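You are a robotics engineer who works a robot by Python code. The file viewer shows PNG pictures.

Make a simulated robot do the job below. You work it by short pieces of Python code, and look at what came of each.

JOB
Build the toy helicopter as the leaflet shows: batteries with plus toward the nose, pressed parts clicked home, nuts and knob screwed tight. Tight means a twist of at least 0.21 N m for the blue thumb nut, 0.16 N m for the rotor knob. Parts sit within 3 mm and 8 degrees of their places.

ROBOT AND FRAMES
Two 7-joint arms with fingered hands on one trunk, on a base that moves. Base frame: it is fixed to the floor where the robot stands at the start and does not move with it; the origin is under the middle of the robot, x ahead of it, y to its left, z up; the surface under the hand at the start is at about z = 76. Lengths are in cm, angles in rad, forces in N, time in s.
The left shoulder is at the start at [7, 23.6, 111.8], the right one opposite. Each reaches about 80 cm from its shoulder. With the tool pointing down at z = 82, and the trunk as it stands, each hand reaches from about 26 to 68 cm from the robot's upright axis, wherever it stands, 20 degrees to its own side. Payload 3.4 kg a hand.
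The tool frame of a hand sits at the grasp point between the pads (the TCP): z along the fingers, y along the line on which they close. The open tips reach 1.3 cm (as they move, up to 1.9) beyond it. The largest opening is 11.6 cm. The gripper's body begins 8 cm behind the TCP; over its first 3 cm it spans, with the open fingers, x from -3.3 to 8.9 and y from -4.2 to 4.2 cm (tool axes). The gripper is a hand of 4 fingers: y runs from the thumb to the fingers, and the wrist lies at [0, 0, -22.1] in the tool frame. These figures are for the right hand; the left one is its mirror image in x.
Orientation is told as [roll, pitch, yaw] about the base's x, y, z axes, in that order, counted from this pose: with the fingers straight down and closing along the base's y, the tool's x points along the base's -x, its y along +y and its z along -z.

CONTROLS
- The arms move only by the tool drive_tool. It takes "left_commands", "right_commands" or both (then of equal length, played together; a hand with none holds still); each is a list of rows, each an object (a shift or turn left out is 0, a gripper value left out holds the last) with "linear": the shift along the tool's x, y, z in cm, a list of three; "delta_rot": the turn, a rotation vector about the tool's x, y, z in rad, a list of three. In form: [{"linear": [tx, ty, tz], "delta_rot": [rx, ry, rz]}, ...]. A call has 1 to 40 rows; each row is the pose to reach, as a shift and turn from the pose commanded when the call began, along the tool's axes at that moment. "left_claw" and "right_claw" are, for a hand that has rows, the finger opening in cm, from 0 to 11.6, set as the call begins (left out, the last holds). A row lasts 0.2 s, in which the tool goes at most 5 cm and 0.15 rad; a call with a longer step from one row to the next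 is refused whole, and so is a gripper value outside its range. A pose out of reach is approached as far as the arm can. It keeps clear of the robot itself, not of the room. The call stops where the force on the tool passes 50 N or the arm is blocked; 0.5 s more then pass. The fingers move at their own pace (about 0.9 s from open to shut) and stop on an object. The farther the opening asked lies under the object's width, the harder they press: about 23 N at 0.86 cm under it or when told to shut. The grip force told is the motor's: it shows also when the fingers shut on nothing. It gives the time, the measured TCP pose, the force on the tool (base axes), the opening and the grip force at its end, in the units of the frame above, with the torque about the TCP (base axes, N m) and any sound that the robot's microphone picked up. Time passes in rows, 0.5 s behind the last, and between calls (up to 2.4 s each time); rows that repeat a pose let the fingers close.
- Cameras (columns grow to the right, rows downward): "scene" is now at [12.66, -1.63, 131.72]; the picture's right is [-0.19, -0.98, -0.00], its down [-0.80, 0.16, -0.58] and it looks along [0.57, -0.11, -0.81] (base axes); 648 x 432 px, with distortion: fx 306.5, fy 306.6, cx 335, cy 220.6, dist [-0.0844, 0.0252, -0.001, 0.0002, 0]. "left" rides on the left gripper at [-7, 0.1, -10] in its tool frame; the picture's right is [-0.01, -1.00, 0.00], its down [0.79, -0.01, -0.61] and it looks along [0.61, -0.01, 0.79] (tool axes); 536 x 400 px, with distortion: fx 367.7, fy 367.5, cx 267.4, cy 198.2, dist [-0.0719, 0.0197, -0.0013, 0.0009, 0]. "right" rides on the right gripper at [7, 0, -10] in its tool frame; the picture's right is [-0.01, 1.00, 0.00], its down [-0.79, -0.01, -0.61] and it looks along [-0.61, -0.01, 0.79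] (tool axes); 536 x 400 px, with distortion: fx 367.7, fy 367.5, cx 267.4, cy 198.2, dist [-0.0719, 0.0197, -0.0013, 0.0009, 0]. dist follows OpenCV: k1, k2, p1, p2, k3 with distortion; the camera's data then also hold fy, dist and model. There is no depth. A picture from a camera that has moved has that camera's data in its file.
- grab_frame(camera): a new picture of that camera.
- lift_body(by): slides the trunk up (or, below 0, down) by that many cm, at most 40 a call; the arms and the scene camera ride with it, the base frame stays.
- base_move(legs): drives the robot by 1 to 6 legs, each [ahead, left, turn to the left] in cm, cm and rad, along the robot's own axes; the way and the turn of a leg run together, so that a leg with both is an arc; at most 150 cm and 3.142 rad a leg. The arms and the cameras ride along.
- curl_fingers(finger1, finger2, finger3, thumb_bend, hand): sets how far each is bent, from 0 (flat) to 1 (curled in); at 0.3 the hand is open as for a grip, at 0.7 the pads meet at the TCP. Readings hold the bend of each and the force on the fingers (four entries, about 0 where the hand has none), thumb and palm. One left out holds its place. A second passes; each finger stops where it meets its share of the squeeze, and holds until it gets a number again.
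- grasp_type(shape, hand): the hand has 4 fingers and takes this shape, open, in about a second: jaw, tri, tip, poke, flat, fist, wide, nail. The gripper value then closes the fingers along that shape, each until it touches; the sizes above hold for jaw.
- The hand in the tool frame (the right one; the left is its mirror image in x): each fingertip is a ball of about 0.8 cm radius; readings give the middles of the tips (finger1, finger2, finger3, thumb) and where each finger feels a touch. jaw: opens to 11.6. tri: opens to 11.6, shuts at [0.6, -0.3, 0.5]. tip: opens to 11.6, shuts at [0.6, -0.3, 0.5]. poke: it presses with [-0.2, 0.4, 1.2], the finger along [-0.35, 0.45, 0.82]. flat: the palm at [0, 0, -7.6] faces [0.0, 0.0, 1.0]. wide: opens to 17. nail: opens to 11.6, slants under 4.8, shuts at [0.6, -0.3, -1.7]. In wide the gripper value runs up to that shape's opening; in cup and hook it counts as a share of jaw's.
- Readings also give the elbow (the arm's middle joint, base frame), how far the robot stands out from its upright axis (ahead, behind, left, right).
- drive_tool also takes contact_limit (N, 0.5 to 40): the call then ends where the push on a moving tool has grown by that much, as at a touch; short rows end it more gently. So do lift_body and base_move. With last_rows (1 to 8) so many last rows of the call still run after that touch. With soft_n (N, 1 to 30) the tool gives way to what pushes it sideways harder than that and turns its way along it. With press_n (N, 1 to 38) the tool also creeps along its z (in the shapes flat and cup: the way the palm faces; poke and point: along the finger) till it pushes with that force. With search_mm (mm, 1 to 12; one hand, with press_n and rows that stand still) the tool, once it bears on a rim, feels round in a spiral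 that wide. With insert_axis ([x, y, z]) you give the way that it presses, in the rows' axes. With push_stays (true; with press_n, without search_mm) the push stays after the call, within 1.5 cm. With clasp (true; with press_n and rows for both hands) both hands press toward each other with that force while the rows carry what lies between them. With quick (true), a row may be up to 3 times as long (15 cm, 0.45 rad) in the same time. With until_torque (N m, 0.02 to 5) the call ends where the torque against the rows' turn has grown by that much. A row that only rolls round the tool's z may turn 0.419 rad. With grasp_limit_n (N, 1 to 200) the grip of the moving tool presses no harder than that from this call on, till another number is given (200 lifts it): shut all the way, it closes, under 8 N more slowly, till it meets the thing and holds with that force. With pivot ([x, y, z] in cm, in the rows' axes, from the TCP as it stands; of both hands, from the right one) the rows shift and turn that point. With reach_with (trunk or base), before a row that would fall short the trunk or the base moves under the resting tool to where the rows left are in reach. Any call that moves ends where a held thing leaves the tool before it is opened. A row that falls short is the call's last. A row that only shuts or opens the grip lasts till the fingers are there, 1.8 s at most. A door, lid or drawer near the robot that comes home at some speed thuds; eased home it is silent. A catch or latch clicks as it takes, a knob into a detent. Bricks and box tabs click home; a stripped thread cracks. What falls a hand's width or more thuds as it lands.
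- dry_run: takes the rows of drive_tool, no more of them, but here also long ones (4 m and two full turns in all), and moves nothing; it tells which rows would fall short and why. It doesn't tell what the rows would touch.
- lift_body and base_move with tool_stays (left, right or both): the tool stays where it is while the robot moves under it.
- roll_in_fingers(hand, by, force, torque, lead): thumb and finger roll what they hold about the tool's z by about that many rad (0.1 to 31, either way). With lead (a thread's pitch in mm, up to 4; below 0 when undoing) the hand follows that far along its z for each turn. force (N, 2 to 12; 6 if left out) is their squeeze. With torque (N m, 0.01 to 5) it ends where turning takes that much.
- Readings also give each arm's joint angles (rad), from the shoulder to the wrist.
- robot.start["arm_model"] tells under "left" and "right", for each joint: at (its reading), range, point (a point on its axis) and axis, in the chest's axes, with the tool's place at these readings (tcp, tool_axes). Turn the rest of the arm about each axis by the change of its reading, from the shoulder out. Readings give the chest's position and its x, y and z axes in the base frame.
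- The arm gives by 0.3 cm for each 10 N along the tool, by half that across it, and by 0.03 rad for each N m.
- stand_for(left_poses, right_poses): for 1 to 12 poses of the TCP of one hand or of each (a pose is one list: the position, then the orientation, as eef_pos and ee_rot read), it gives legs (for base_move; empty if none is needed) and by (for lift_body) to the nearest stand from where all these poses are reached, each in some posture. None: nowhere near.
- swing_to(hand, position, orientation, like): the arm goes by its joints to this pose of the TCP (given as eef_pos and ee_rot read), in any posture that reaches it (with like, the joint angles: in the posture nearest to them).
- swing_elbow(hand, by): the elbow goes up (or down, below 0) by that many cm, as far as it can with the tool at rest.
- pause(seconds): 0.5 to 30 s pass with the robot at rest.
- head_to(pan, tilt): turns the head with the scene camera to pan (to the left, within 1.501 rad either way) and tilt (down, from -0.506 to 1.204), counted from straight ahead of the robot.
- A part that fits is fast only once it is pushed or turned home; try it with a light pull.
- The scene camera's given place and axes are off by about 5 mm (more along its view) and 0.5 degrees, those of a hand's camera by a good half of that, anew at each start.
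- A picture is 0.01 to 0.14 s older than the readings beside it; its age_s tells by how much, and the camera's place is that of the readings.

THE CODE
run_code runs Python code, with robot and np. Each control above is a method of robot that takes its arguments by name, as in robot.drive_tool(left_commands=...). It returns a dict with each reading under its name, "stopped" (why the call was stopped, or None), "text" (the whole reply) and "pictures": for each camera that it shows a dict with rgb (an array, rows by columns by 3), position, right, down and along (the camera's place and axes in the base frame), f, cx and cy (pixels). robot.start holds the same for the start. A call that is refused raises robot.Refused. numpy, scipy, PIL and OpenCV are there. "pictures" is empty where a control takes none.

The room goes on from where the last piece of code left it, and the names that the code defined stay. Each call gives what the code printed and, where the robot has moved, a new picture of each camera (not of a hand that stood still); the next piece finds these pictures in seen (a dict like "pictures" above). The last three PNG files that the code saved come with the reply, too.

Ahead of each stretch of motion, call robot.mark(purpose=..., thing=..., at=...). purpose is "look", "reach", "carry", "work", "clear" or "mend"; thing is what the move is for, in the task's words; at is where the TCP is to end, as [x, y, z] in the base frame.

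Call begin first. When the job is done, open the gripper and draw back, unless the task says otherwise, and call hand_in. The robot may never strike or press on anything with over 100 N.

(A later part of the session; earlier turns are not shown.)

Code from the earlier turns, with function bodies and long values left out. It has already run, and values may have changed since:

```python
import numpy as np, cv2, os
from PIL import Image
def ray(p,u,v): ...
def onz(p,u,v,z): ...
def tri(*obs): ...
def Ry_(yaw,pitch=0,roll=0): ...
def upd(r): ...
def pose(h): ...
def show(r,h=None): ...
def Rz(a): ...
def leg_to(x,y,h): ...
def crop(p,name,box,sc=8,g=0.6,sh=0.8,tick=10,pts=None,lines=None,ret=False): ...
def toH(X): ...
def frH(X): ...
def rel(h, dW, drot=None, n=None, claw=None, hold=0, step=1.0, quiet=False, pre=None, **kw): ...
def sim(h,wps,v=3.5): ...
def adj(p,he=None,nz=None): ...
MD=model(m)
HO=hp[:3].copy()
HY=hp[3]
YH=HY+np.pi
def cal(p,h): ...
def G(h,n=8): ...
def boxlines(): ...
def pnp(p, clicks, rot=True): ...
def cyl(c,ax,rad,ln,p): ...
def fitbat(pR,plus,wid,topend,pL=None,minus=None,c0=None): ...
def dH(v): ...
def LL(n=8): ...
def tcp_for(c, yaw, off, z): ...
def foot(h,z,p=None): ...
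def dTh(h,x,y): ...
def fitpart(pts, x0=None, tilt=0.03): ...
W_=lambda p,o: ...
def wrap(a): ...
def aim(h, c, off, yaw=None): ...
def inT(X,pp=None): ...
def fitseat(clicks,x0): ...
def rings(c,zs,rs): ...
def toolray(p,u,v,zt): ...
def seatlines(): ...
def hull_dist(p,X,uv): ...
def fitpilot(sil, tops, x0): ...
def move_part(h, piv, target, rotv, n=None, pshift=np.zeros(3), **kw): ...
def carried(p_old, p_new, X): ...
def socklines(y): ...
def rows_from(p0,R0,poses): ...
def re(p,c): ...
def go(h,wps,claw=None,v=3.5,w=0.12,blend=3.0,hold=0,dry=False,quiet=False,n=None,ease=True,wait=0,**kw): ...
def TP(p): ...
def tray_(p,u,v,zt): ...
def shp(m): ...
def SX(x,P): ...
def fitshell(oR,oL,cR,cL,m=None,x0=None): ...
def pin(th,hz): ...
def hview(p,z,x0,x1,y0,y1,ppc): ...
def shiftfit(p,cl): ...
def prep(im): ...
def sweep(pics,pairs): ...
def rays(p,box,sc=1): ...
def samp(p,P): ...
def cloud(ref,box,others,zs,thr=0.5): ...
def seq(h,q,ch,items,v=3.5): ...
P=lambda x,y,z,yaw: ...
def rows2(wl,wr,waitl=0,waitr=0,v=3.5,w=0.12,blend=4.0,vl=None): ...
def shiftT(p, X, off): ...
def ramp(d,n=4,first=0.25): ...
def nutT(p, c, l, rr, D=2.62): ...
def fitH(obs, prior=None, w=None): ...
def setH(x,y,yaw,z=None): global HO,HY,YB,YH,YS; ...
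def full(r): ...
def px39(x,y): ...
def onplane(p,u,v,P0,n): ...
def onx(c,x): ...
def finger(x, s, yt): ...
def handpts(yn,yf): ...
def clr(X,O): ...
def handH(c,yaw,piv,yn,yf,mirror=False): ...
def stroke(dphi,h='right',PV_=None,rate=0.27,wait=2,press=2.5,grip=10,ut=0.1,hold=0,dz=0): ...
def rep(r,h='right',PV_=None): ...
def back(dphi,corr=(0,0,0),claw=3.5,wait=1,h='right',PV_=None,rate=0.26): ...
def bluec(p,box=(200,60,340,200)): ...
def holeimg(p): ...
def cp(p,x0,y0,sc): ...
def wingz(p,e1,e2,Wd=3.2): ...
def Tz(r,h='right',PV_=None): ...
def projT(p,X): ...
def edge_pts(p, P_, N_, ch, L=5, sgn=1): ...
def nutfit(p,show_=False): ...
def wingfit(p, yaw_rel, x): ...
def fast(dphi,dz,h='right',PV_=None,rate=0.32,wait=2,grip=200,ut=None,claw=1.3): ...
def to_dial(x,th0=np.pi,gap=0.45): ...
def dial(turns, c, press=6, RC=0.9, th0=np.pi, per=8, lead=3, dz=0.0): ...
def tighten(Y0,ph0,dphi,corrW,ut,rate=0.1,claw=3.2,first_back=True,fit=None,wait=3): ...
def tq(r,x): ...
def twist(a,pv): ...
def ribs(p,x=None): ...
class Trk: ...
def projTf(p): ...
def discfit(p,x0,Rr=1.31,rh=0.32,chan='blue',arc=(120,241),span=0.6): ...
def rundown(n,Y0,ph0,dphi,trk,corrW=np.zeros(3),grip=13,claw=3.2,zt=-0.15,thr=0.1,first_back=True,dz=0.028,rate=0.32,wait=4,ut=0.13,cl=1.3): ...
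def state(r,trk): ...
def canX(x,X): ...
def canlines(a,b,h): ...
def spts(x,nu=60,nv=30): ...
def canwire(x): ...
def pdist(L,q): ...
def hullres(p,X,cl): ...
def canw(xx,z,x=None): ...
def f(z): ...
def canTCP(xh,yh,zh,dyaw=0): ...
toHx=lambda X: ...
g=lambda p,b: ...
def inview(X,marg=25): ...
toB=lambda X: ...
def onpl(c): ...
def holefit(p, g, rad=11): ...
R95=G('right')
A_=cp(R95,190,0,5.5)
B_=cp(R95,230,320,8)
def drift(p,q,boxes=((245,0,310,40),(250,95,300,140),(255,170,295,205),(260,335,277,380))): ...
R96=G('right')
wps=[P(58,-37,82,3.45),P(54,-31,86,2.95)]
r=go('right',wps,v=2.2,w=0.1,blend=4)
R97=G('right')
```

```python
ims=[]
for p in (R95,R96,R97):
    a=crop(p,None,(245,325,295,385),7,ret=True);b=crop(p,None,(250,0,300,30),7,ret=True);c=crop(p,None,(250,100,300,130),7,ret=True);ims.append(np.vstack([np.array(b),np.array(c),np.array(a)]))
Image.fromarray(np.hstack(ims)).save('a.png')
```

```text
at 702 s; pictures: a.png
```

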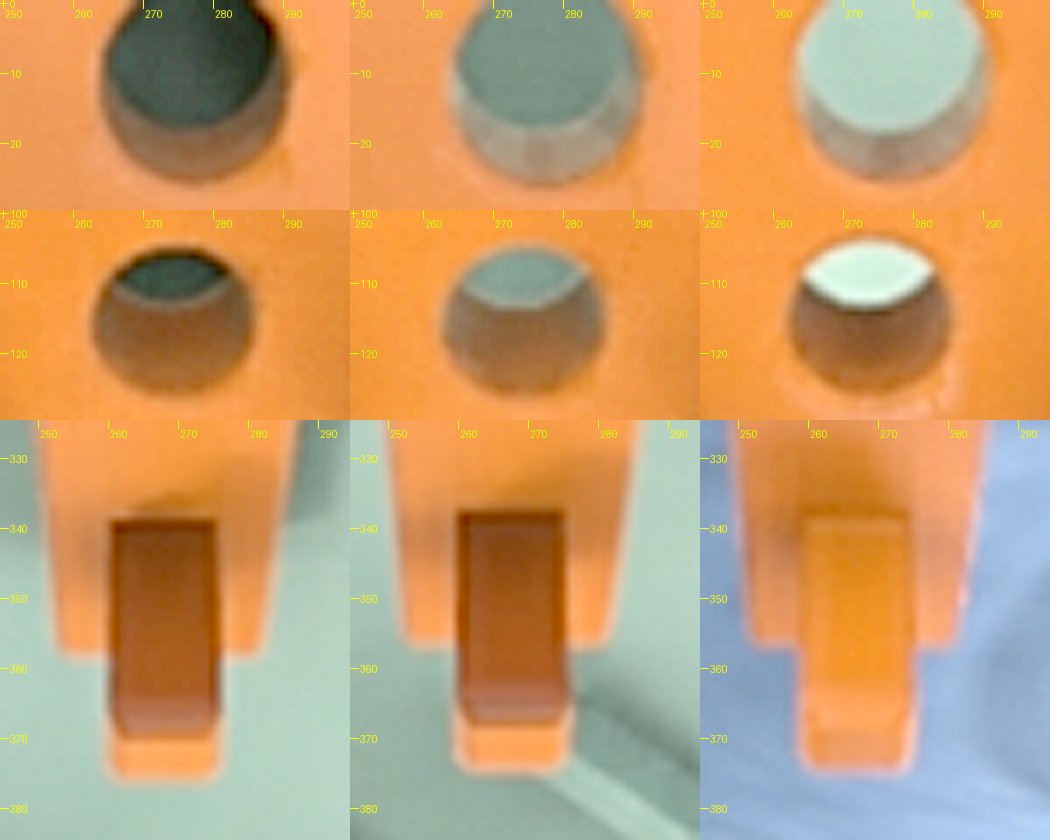

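```python
lg=leg_to(15.2,-0.2,0.355);print(lg)
r=upd(robot.base_move(legs=[lg]));show(r);print(r['robot x, y, heading'],r['chest position'])
L98=G('left');R98=G('right');S98=G('scene')
pts=frH([MD[k] for k in ('studT_top','studT_base','pin_top','tail_L','tail_R','skidL_rear','skidR_rear')])
crop(L98,'a.png',(130,100,410,380),4,pts=pts);A_=cp(L98,130,100,4)
```

```text
[8.414214244153932, 12.398382904777424, 0.0]
left pos [62.19, 32.23, 90.27] rot [-0.001, 0.004, 0.954] F [-0.2, 0.2, 1.2] T [0.03, -0.01, 0.01] w 4.53 gf 0.1
right pos [57.5, -16.25, 86.0] rot [0.005, 0.002, 2.953] F [0.0, 0.5, -0.4] T [0.0, 0.03, -0.05] w 1.99 gf 10.1
  t 703.8 stopped: None []
[15.2, -0.2, 0.359] [15.5, 0.03, 119.31]
at 704 s; pictures: scene, right, left, a.png
```

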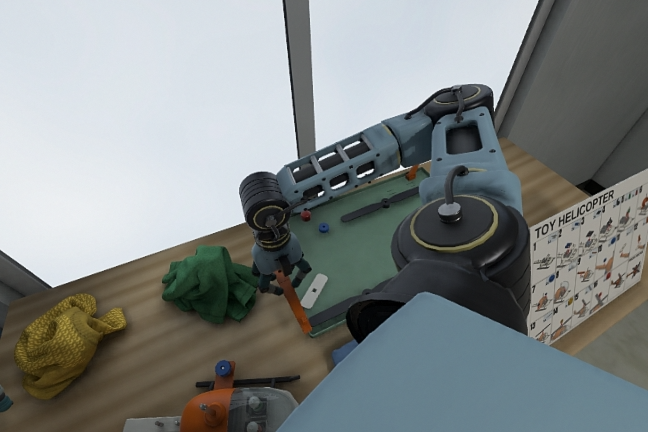

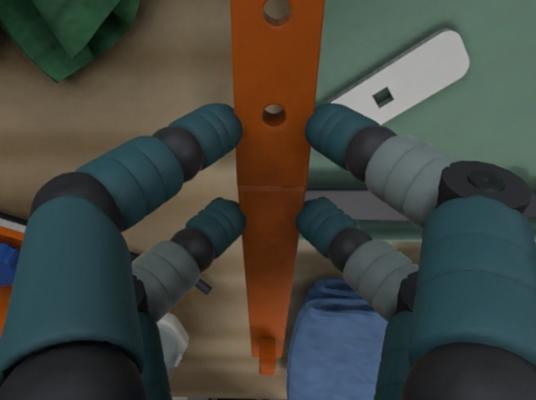

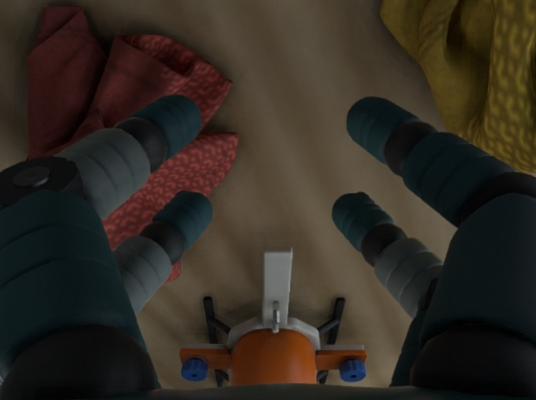

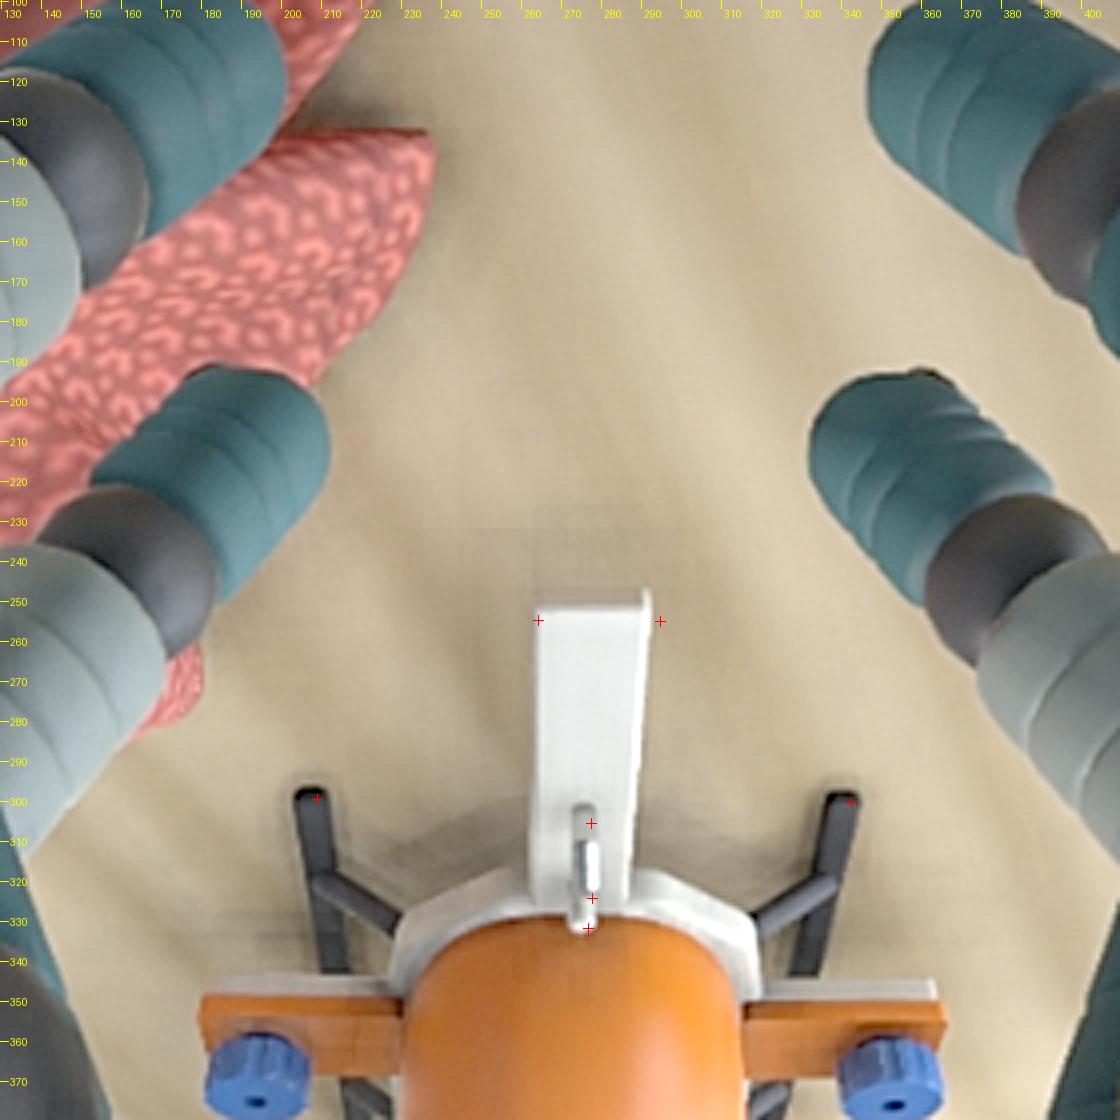

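```python
BT2=np.array([2.445,0.08,1.16]);BANG=0.028
def boomTCP(xh,yh,zh):
    R=Ry_(YH+BANG);return (frH([xh,yh,zh])-R@BT2,R)
w2=boomTCP(-10.0,2.3,3.1);w1=boomTCP(-10.6,3.6,6.5)
wps=[P(57.3,-5,89,2.0),P(56.5,6,89,1.25),w1,w2];sim('right',wps)
r=go('right',wps,v=2.8,w=0.115,blend=4);print(r.get('right_touch'))
R99=G('right');L99=G('left')
crop(R99,'a.png',(190,0,400,200),5.5,pts=pts);A_=cp(R99,190,0,5.5);crop(L99,'b.png',(200,160,380,380),5);B_=cp(L99,200,160,5)
```

```text
maxerr 0.0 minmargin 0.25 leaf 21.4 min elbow z 107.5 end [ 1.112  0.261 -1.472  1.593 -2.014  1.554  2.256] [ 54.398 -15.18  107.549]
right pos [54.02, 15.17, 83.55] rot [-0.005, -0.006, 0.984] F [0.0, -0.2, 0.3] T [0.04, -0.03, 0.02] w 1.83 gf 10.4
  t 709.1 stopped: None ["right joints allow a turn about the tool's z of: [1.222, -5.236]"]
[[1.93, 1.3, 0.37], [-1.86, 1.08, 0.4], [-1.84, -1.05, 0.41], [1.84, -1.06, 0.59]]
at 709 s; pictures: scene, right, a.png, b.png
```

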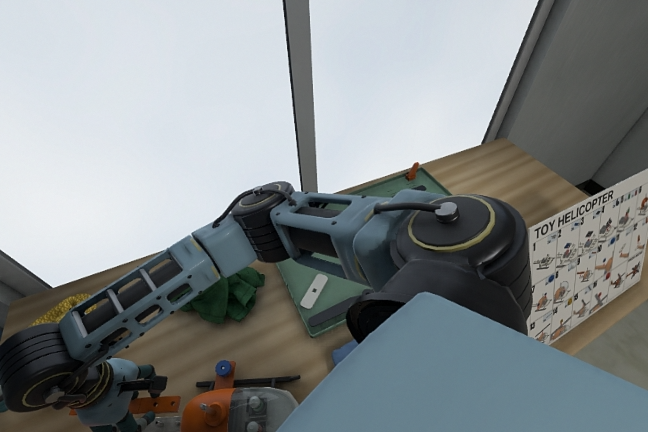

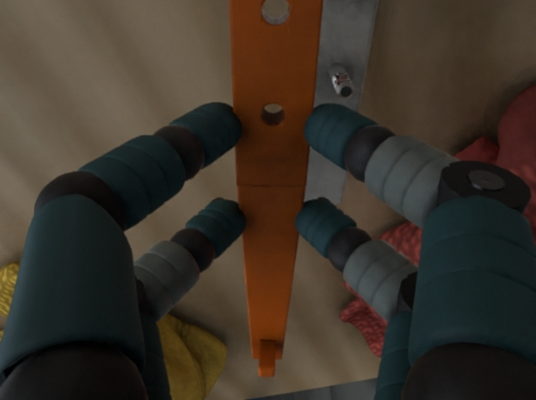

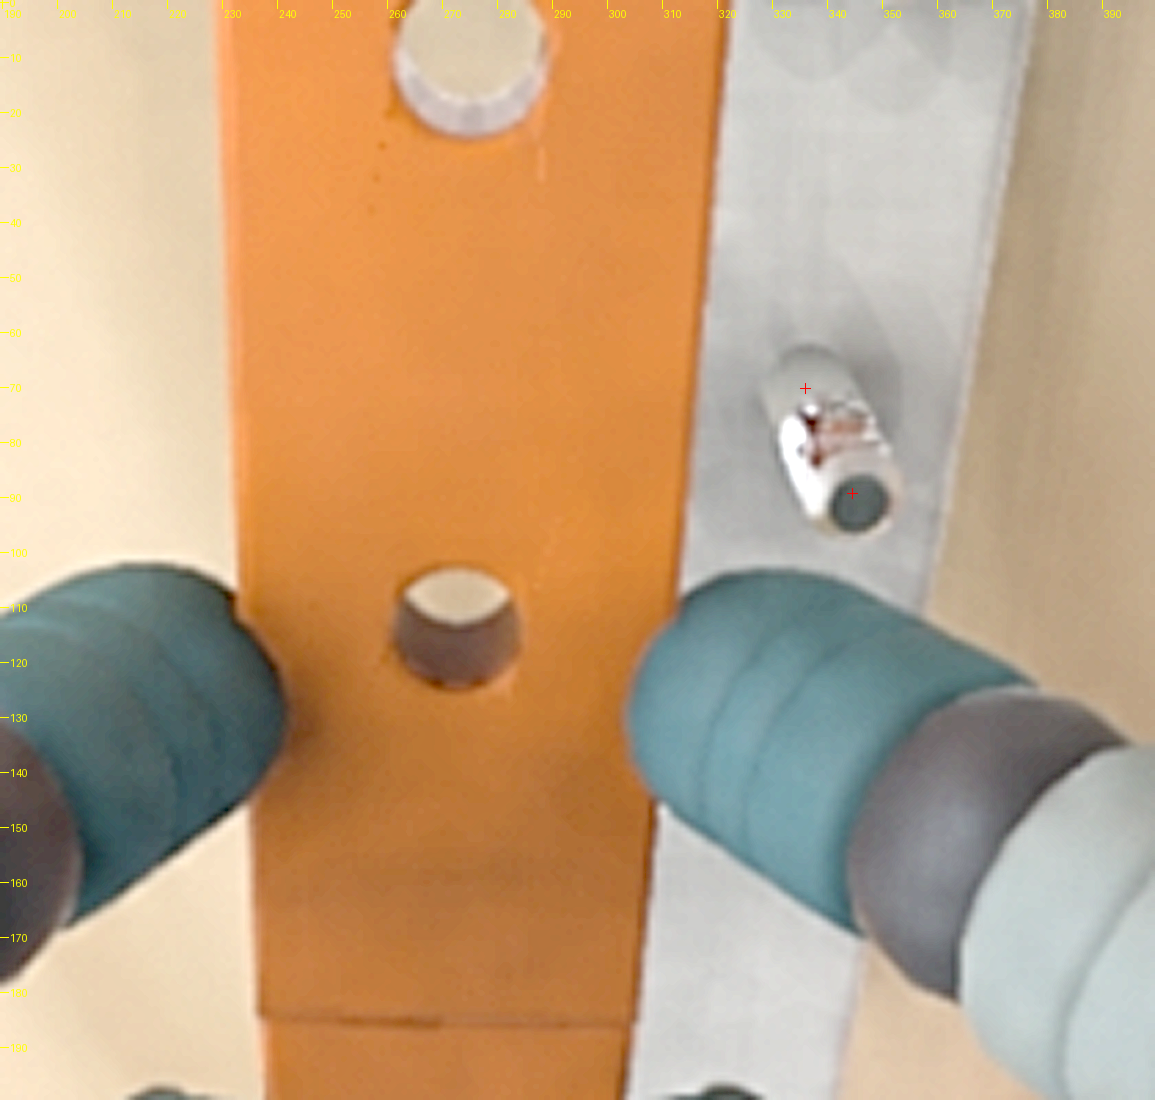

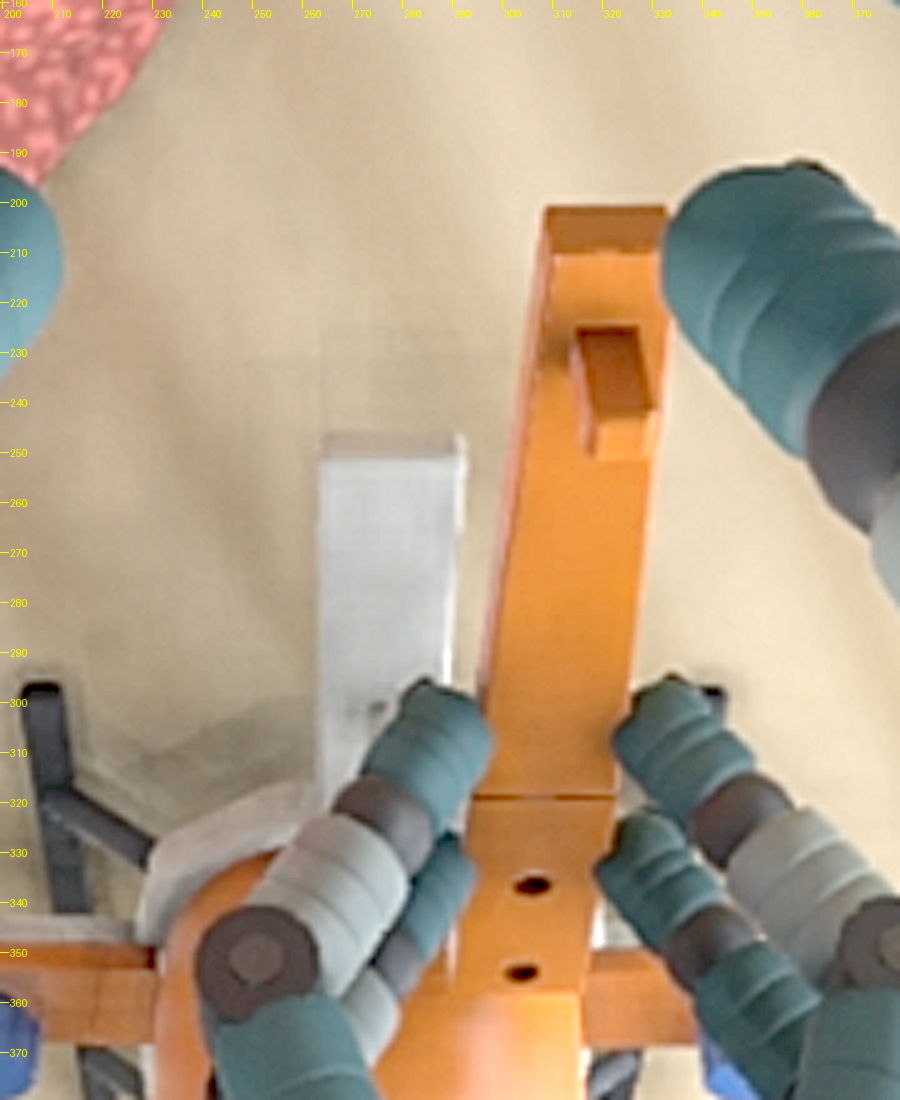

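```python
tp,tR=TP(R99)
a1=tray_(*A_(471,57),0.17);a2=tray_(*A_(458,627),0.19);pg=tray_(R99,266.3,336.8,0.28);print(a1,a2,pg,np.linalg.norm(a1-a2))
Xh=tp+tR@a2;o,d=ray(*B_(531,885));e=(Xh-o)-d*((Xh-o)@d);print('left cam shift',e)
Lc=adj(L98,None,np.r_[e,0,0,0]);c98=cp(Lc,130,100,4)
Xs,res=tri(A_(859,504),c98(583,922));print(Xs,res,'tool',tR.T@(Xs-tp),'H',toH(Xs))
zt=(tR.T@(Xs-tp))[2]
ed=[tray_(*A_(*c),zt+2.1) for c in ((1035,2),(922,610),(868,940),(835,1095))];print(np.round(ed,2))
print('stud base',tray_(*A_(812,385),zt+2.1))
print('strip ang',np.polyfit([e_[0] for e_ in ed],[e_[1] for e_ in ed],1),'boom ang',(a1[1]-pg[1])/(a1[0]-pg[0]))
# from the left camera
zb=Xh[2];zs=Xs[2]-2.1;c99=cp(adj(L99,None,np.r_[e,0,0,0]),200,160,5)
print('boom (L)',[toH(onz(*c99(*c),zb)).round(2) for c in ((521,972),(531,885),(610,255))],'strip end',[toH(onz(*c99(*c),zs)).round(2) for c in ((319,457),(458,457))], 'tilt',Rz(-HY)@tR[:,2])
```

```text
[5.341 0.1   0.17 ] [2.485 0.038 0.19 ] [-9.497 -0.298  0.28 ] 2.8573122887367637
left cam shift [-0.01  -0.239  0.353]
[50.457 14.171 82.355] [0.12, 0.12] tool [2.807 2.471 1.136] H [-9.494  0.022  2.971]
[[ 5.12  3.52  3.24]
 [ 1.22  3.34  3.24]
 [-1.54  3.29  3.24]
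 [-3.06  3.2   3.24]]
stud base [2.813 2.407 3.236]
strip ang [0.037 3.32 ] boom ang 0.026880257267283346
boom (L) [array([-7.04,  2.48,  3.93]), array([-9.88,  2.44,  3.93]), array([-23.69,   2.35,   3.93])] strip end [array([-17.03,  -1.19,   0.87]), array([-17.05,   0.99,   0.87])] tilt [-0.009  0.005 -1.   ]
at 709 s; pictures: none, as the robot has not moved
```

```python
crop(R99,'a.png',(290,150,380,240),11,pts=pts);C_=cp(R99,290,150,11)
S99=G('scene',12);crop(S99,'b.png',(60,350,260,432),6,pts=pts)
crop(L98,'c.png',(255,285,300,345),16,g=1.2,pts=pts)
print(L98['position'],L99['position'],toH(tp),toH(L99['position']))
```

```text
[ 66.028  38.219 100.047] [ 65.968  38.159 100.157] [-12.362   2.405   4.144] [-38.034  -1.188  20.773]
at 709 s; pictures: a.png, b.png, c.png
```

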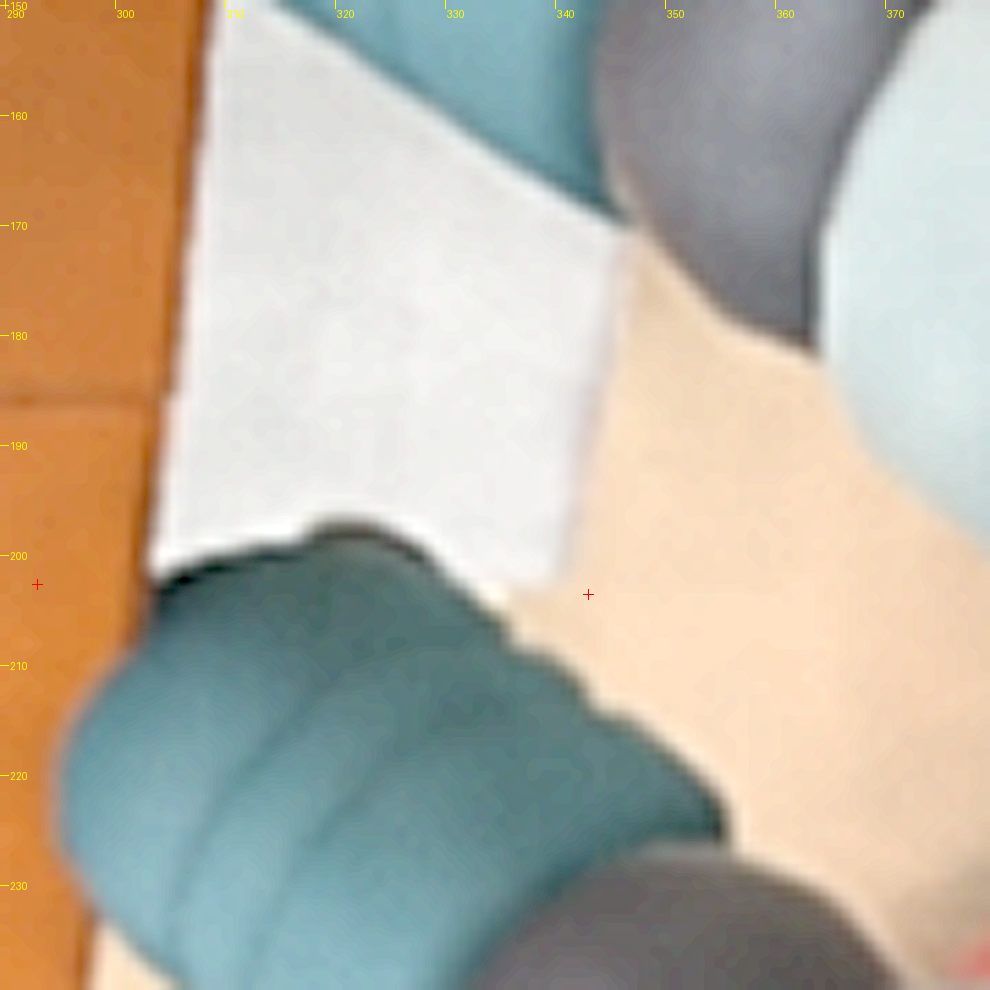

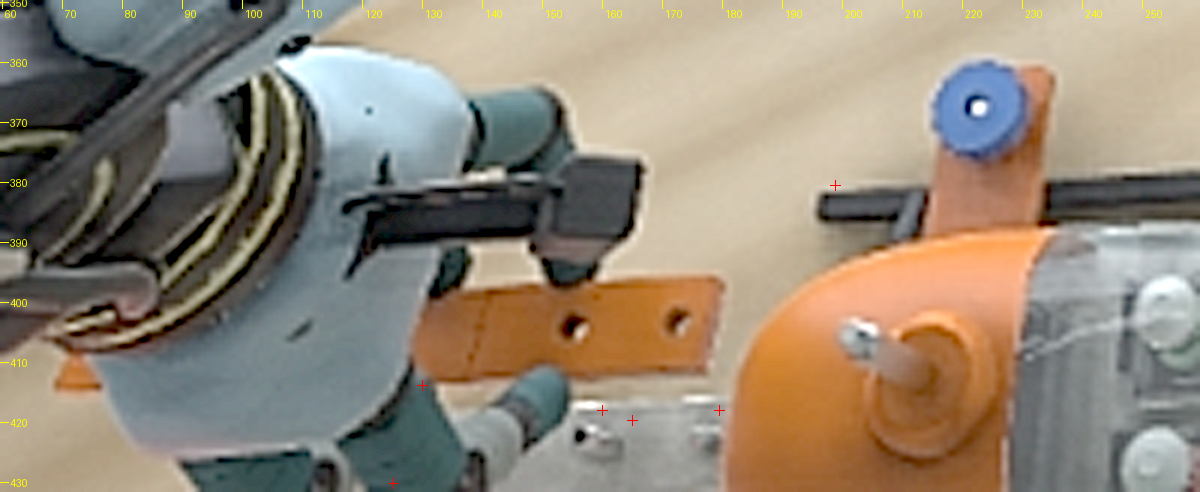

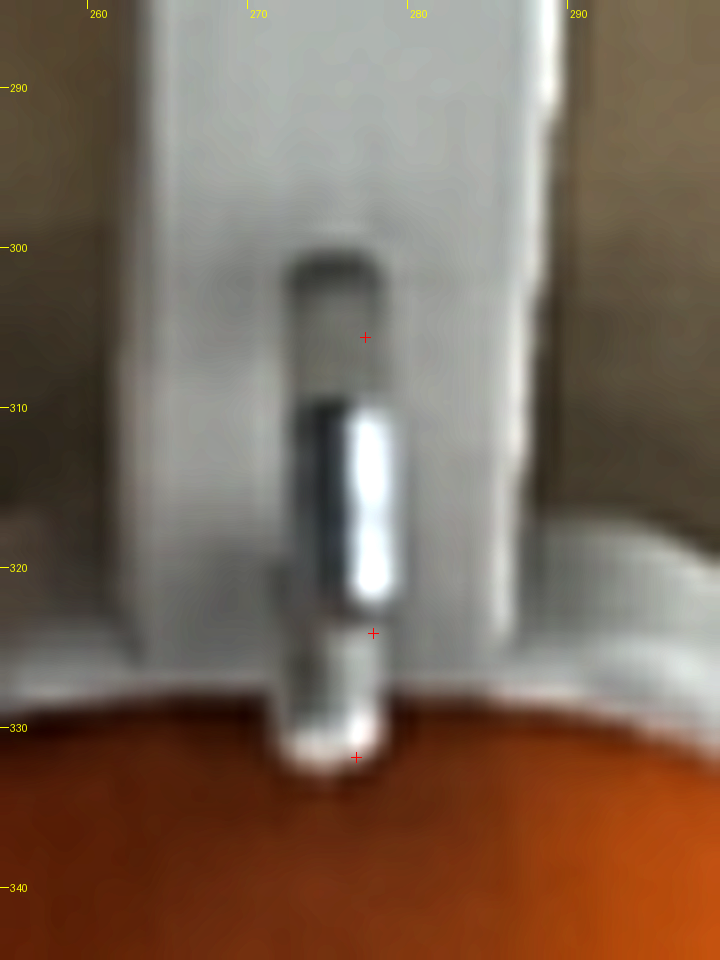

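```python
Xs2,res=tri(A_(859,504),(Lc,276.0,322.6));print(tR.T@(Xs2-tp),res)
Xs=onz(*A_(859,504),HO[2]+2.1);st_=tR.T@(Xs-tp);print(st_,toH(Xs))
ed=np.array([tray_(*A_(*c),st_[2]+2.1) for c in ((1035,2),(922,610),(868,940))]+[tray_(*C_(568,590),st_[2]+2.1)]);k=np.polyfit(ed[:,0],ed[:,1],1);print(ed.round(2),k)
# the boom's tail hangs 0.007 low; the hand leans 0.009 toward the tail
up=Rz(-HY)@tR@np.array([a1[0]-pg[0],a1[1]-pg[1],a1[2]-pg[2]]);print('boom dir in H',up/np.linalg.norm(up),'roll',Rz(-HY)@tR[:,1])
piv=tp+tR@(a2+[0,0,1.0]);p_,R_=pose('right')
rotv=Rz(HY)@np.array([0.0,up[2]/np.linalg.norm(up),-0.005]);print(rotv)
r=move_part('right',piv,Xs+[0,0,0.45],rotv,n=4,pshift=tp-p_)
R100=G('right');L100=G('left');S100=G('scene',12);tp,tR=TP(R100);print(toH(tp+tR@(a2+[0,0,1.0])),toH(Xs))
crop(R100,'a.png',(225,0,325,140),8);crop(L100,'b.png',(235,190,325,370),6);crop(S100,'c.png',(110,380,210,432),11)
```

```text
[2.581 2.501 1.718] [0.02, 0.02]
[2.468 2.541 2.01 ] [-9.839 -0.053  2.1  ]
[[ 4.99  3.76  4.11]
 [ 0.84  3.57  4.11]
 [-2.1   3.51  4.11]
 [-4.01  3.43  4.11]] [0.035 3.57 ]
boom dir in H [ 1.     0.002 -0.001] roll [ 0.029 -1.    -0.005]
[-0.001  0.001 -0.005]
right pos [52.0, 16.6, 83.09] rot [-0.005, 0.004, 0.983] F [0.1, -0.4, -1.4] T [-0.03, 0.02, -0.04] w 1.83 gf 10.2
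  t 710.2 stopped: None ["right joints allow a turn about the tool's z of: [1.047, -5.411]"]
[-9.932 -0.058  2.599] [-9.839 -0.053  2.1  ]
at 710 s; pictures: scene, right, a.png, b.png, c.png
```

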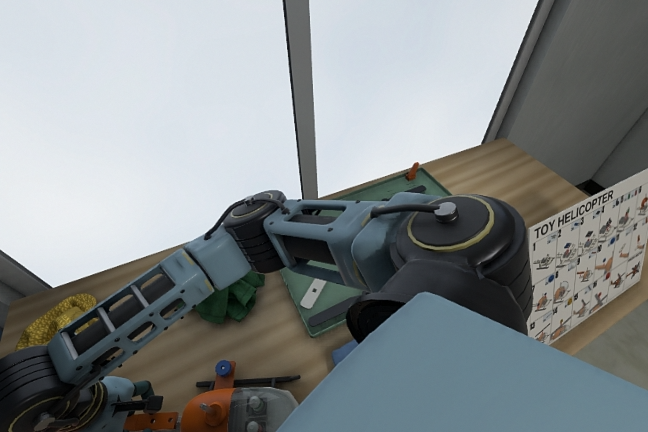

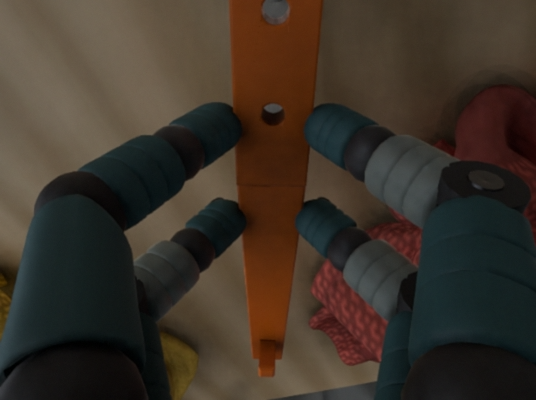

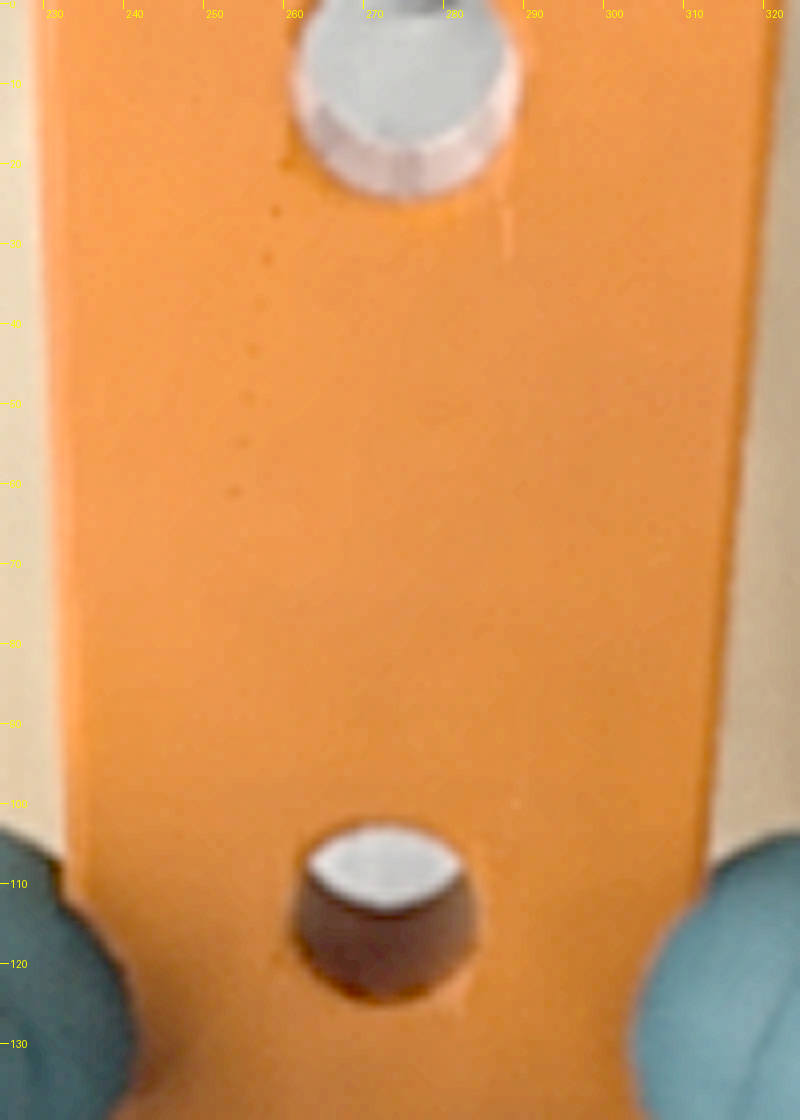

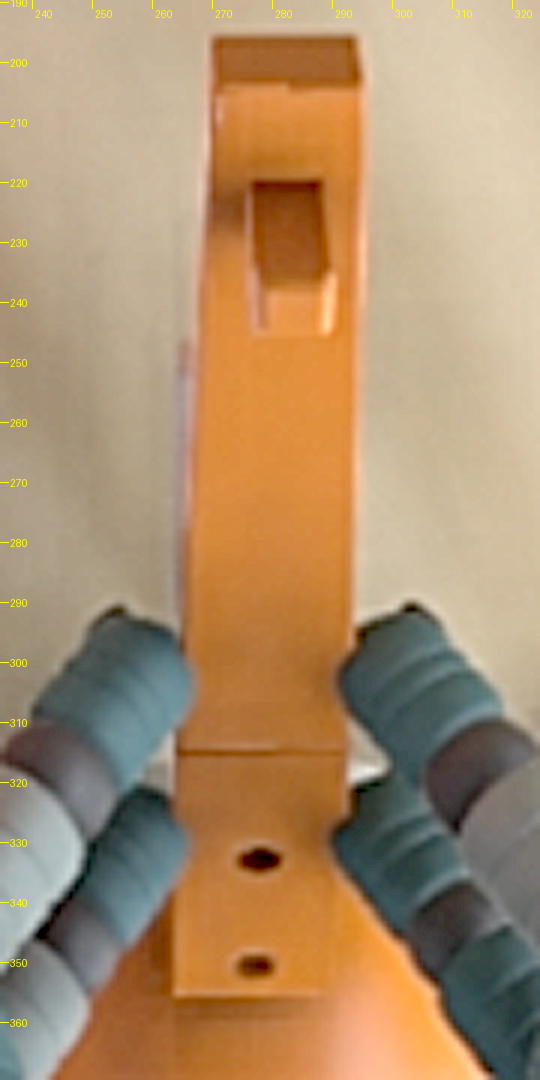

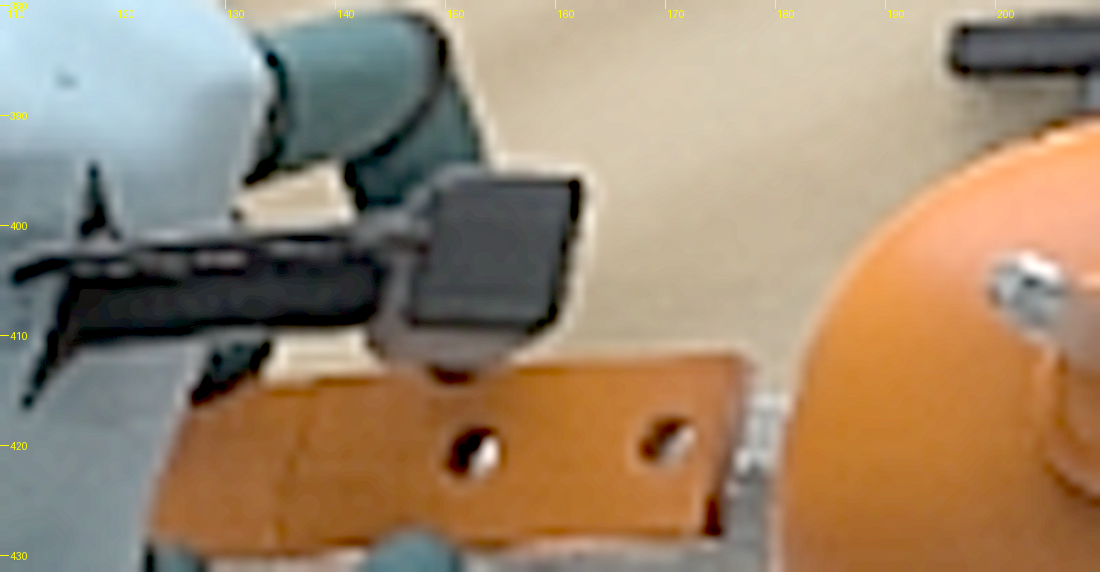

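```python
print(tray_(R100,277,1.5,2.6))
p_,R_=pose('right');d=R_@[0.03,0.04,0]
r=rel('right',d+[0,0,-2.9],n=10,pre=d,contact_limit=2.5);print(r.get('right_touch'))
R101=G('right');L101=G('left');tp,tR=TP(R101);print(toH(tp+tR@(a2+[0,0,1.0])))
crop(R101,'a.png',(225,0,325,140),8);crop(L101,'b.png',(235,170,325,370),5)
```

```text
[5.171 0.201 2.6  ]
right pos [51.89, 16.47, 82.9] rot [-0.005, 0.002, 0.983] F [-0.2, -1.7, -0.7] T [-0.01, -0.01, 0.02] w 1.84 gf 10.3
  t 711.6 stopped: stopped in row 4 (right hand): the force on the tool changed by as much as was asked; the commanded pose now lies on the row's line, as far along as the tool got ["right joints allow a turn about the tool's z of: [1.047, -5.411]", "stopped in row 4 (right hand): the force on the tool changed by as much as was asked; the commanded pose now lies on the row's line, as far along as the tool got"]
  tips [[1.94, 1.79, 0.42], [-1.87, 1.72, 0.45], [-1.97, -1.71, 0.48], [1.87, -1.68, 0.49]] ff [8.9, 9.4, 9.4, 0.0, 9.1, 0.1]
[[1.95, 1.33, 0.37], [-1.79, 1.1, 0.45], [-1.8, -1.08, 0.43], [1.87, -1.12, 0.49]]
[-9.846 -0.009  2.218]
at 712 s; pictures: scene, a.png, b.png
```

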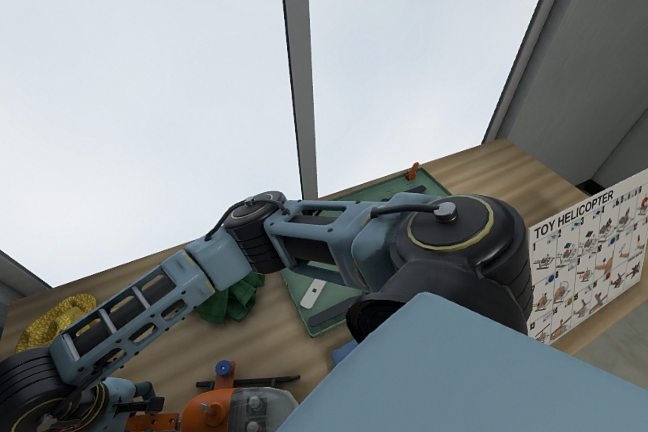

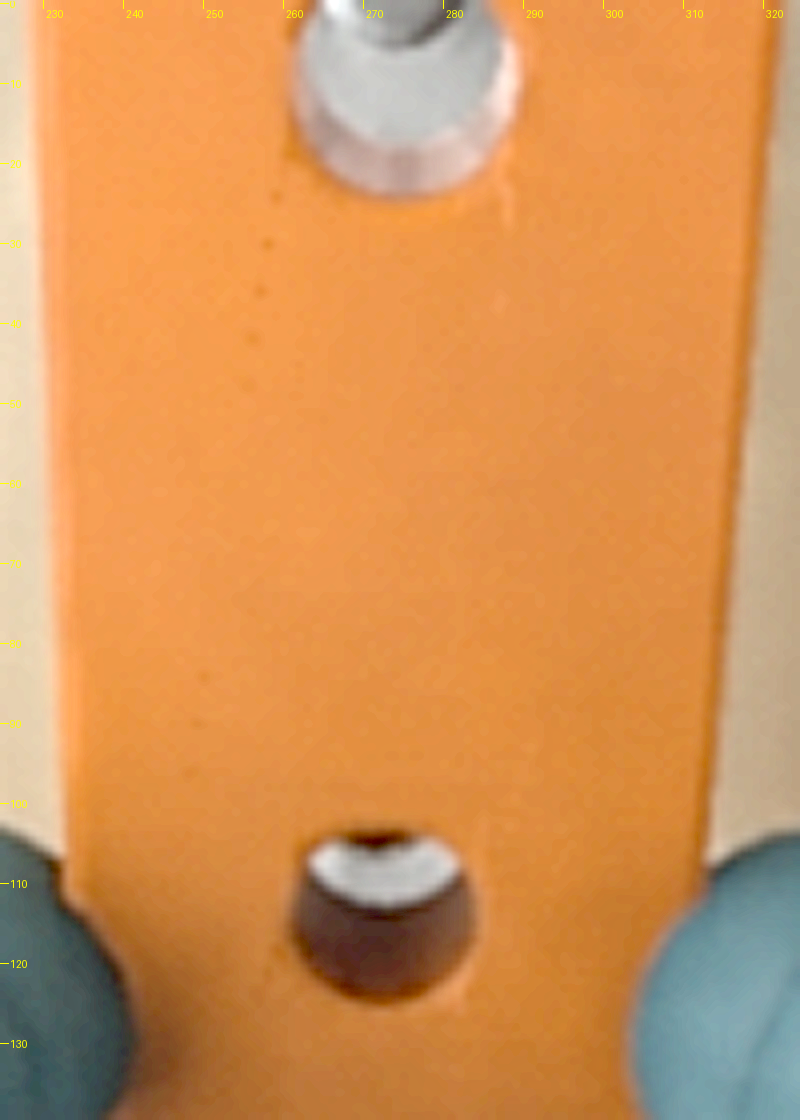

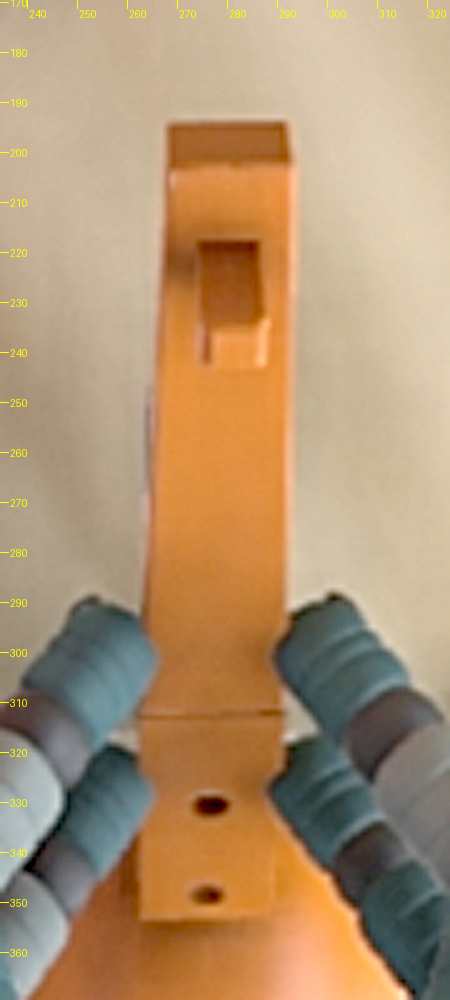

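```python
p_,R_=pose('right');d=R_@[0.0,-0.03,0]
r=rel('right',d+[0,0,-2.4],n=8,pre=d,contact_limit=3.5);print(r.get('right_touch'))
R102=G('right');L102=G('left');tp,tR=TP(R102);print(toH(tp+tR@(a2+[0,0,1.0])))
crop(R102,'a.png',(225,0,325,140),8);crop(L102,'b.png',(195,150,365,370),5)
```

```text
right pos [51.98, 16.39, 80.82] rot [-0.005, 0.002, 0.983] F [-0.1, -0.7, -0.3] T [-0.03, 0.0, -0.03] w 1.95 gf 9.8
  t 714.2 stopped: stopped in row 9 (right hand): the force on the tool changed by as much as was asked; the commanded pose now lies on the row's line, as far along as the tool got ["right joints allow a turn about the tool's z of: [1.047, -5.411]", "stopped in row 9 (right hand): the force on the tool changed by as much as was asked; the commanded pose now lies on the row's line, as far along as the tool got"]
  tips [[1.94, 1.79, 0.42], [-1.87, 1.72, 0.45], [-1.97, -1.71, 0.48], [1.93, -1.65, 0.46]] ff [9.8, 9.6, 9.7, 0.0, 9.7, 0.0]
[[1.89, 1.27, 0.35], [-1.77, 1.22, 0.39], [-1.89, -1.16, 0.42], [1.89, -1.07, 0.52]]
[-9.68  -0.015  0.16 ]
at 714 s; pictures: scene, right, a.png, b.png
```

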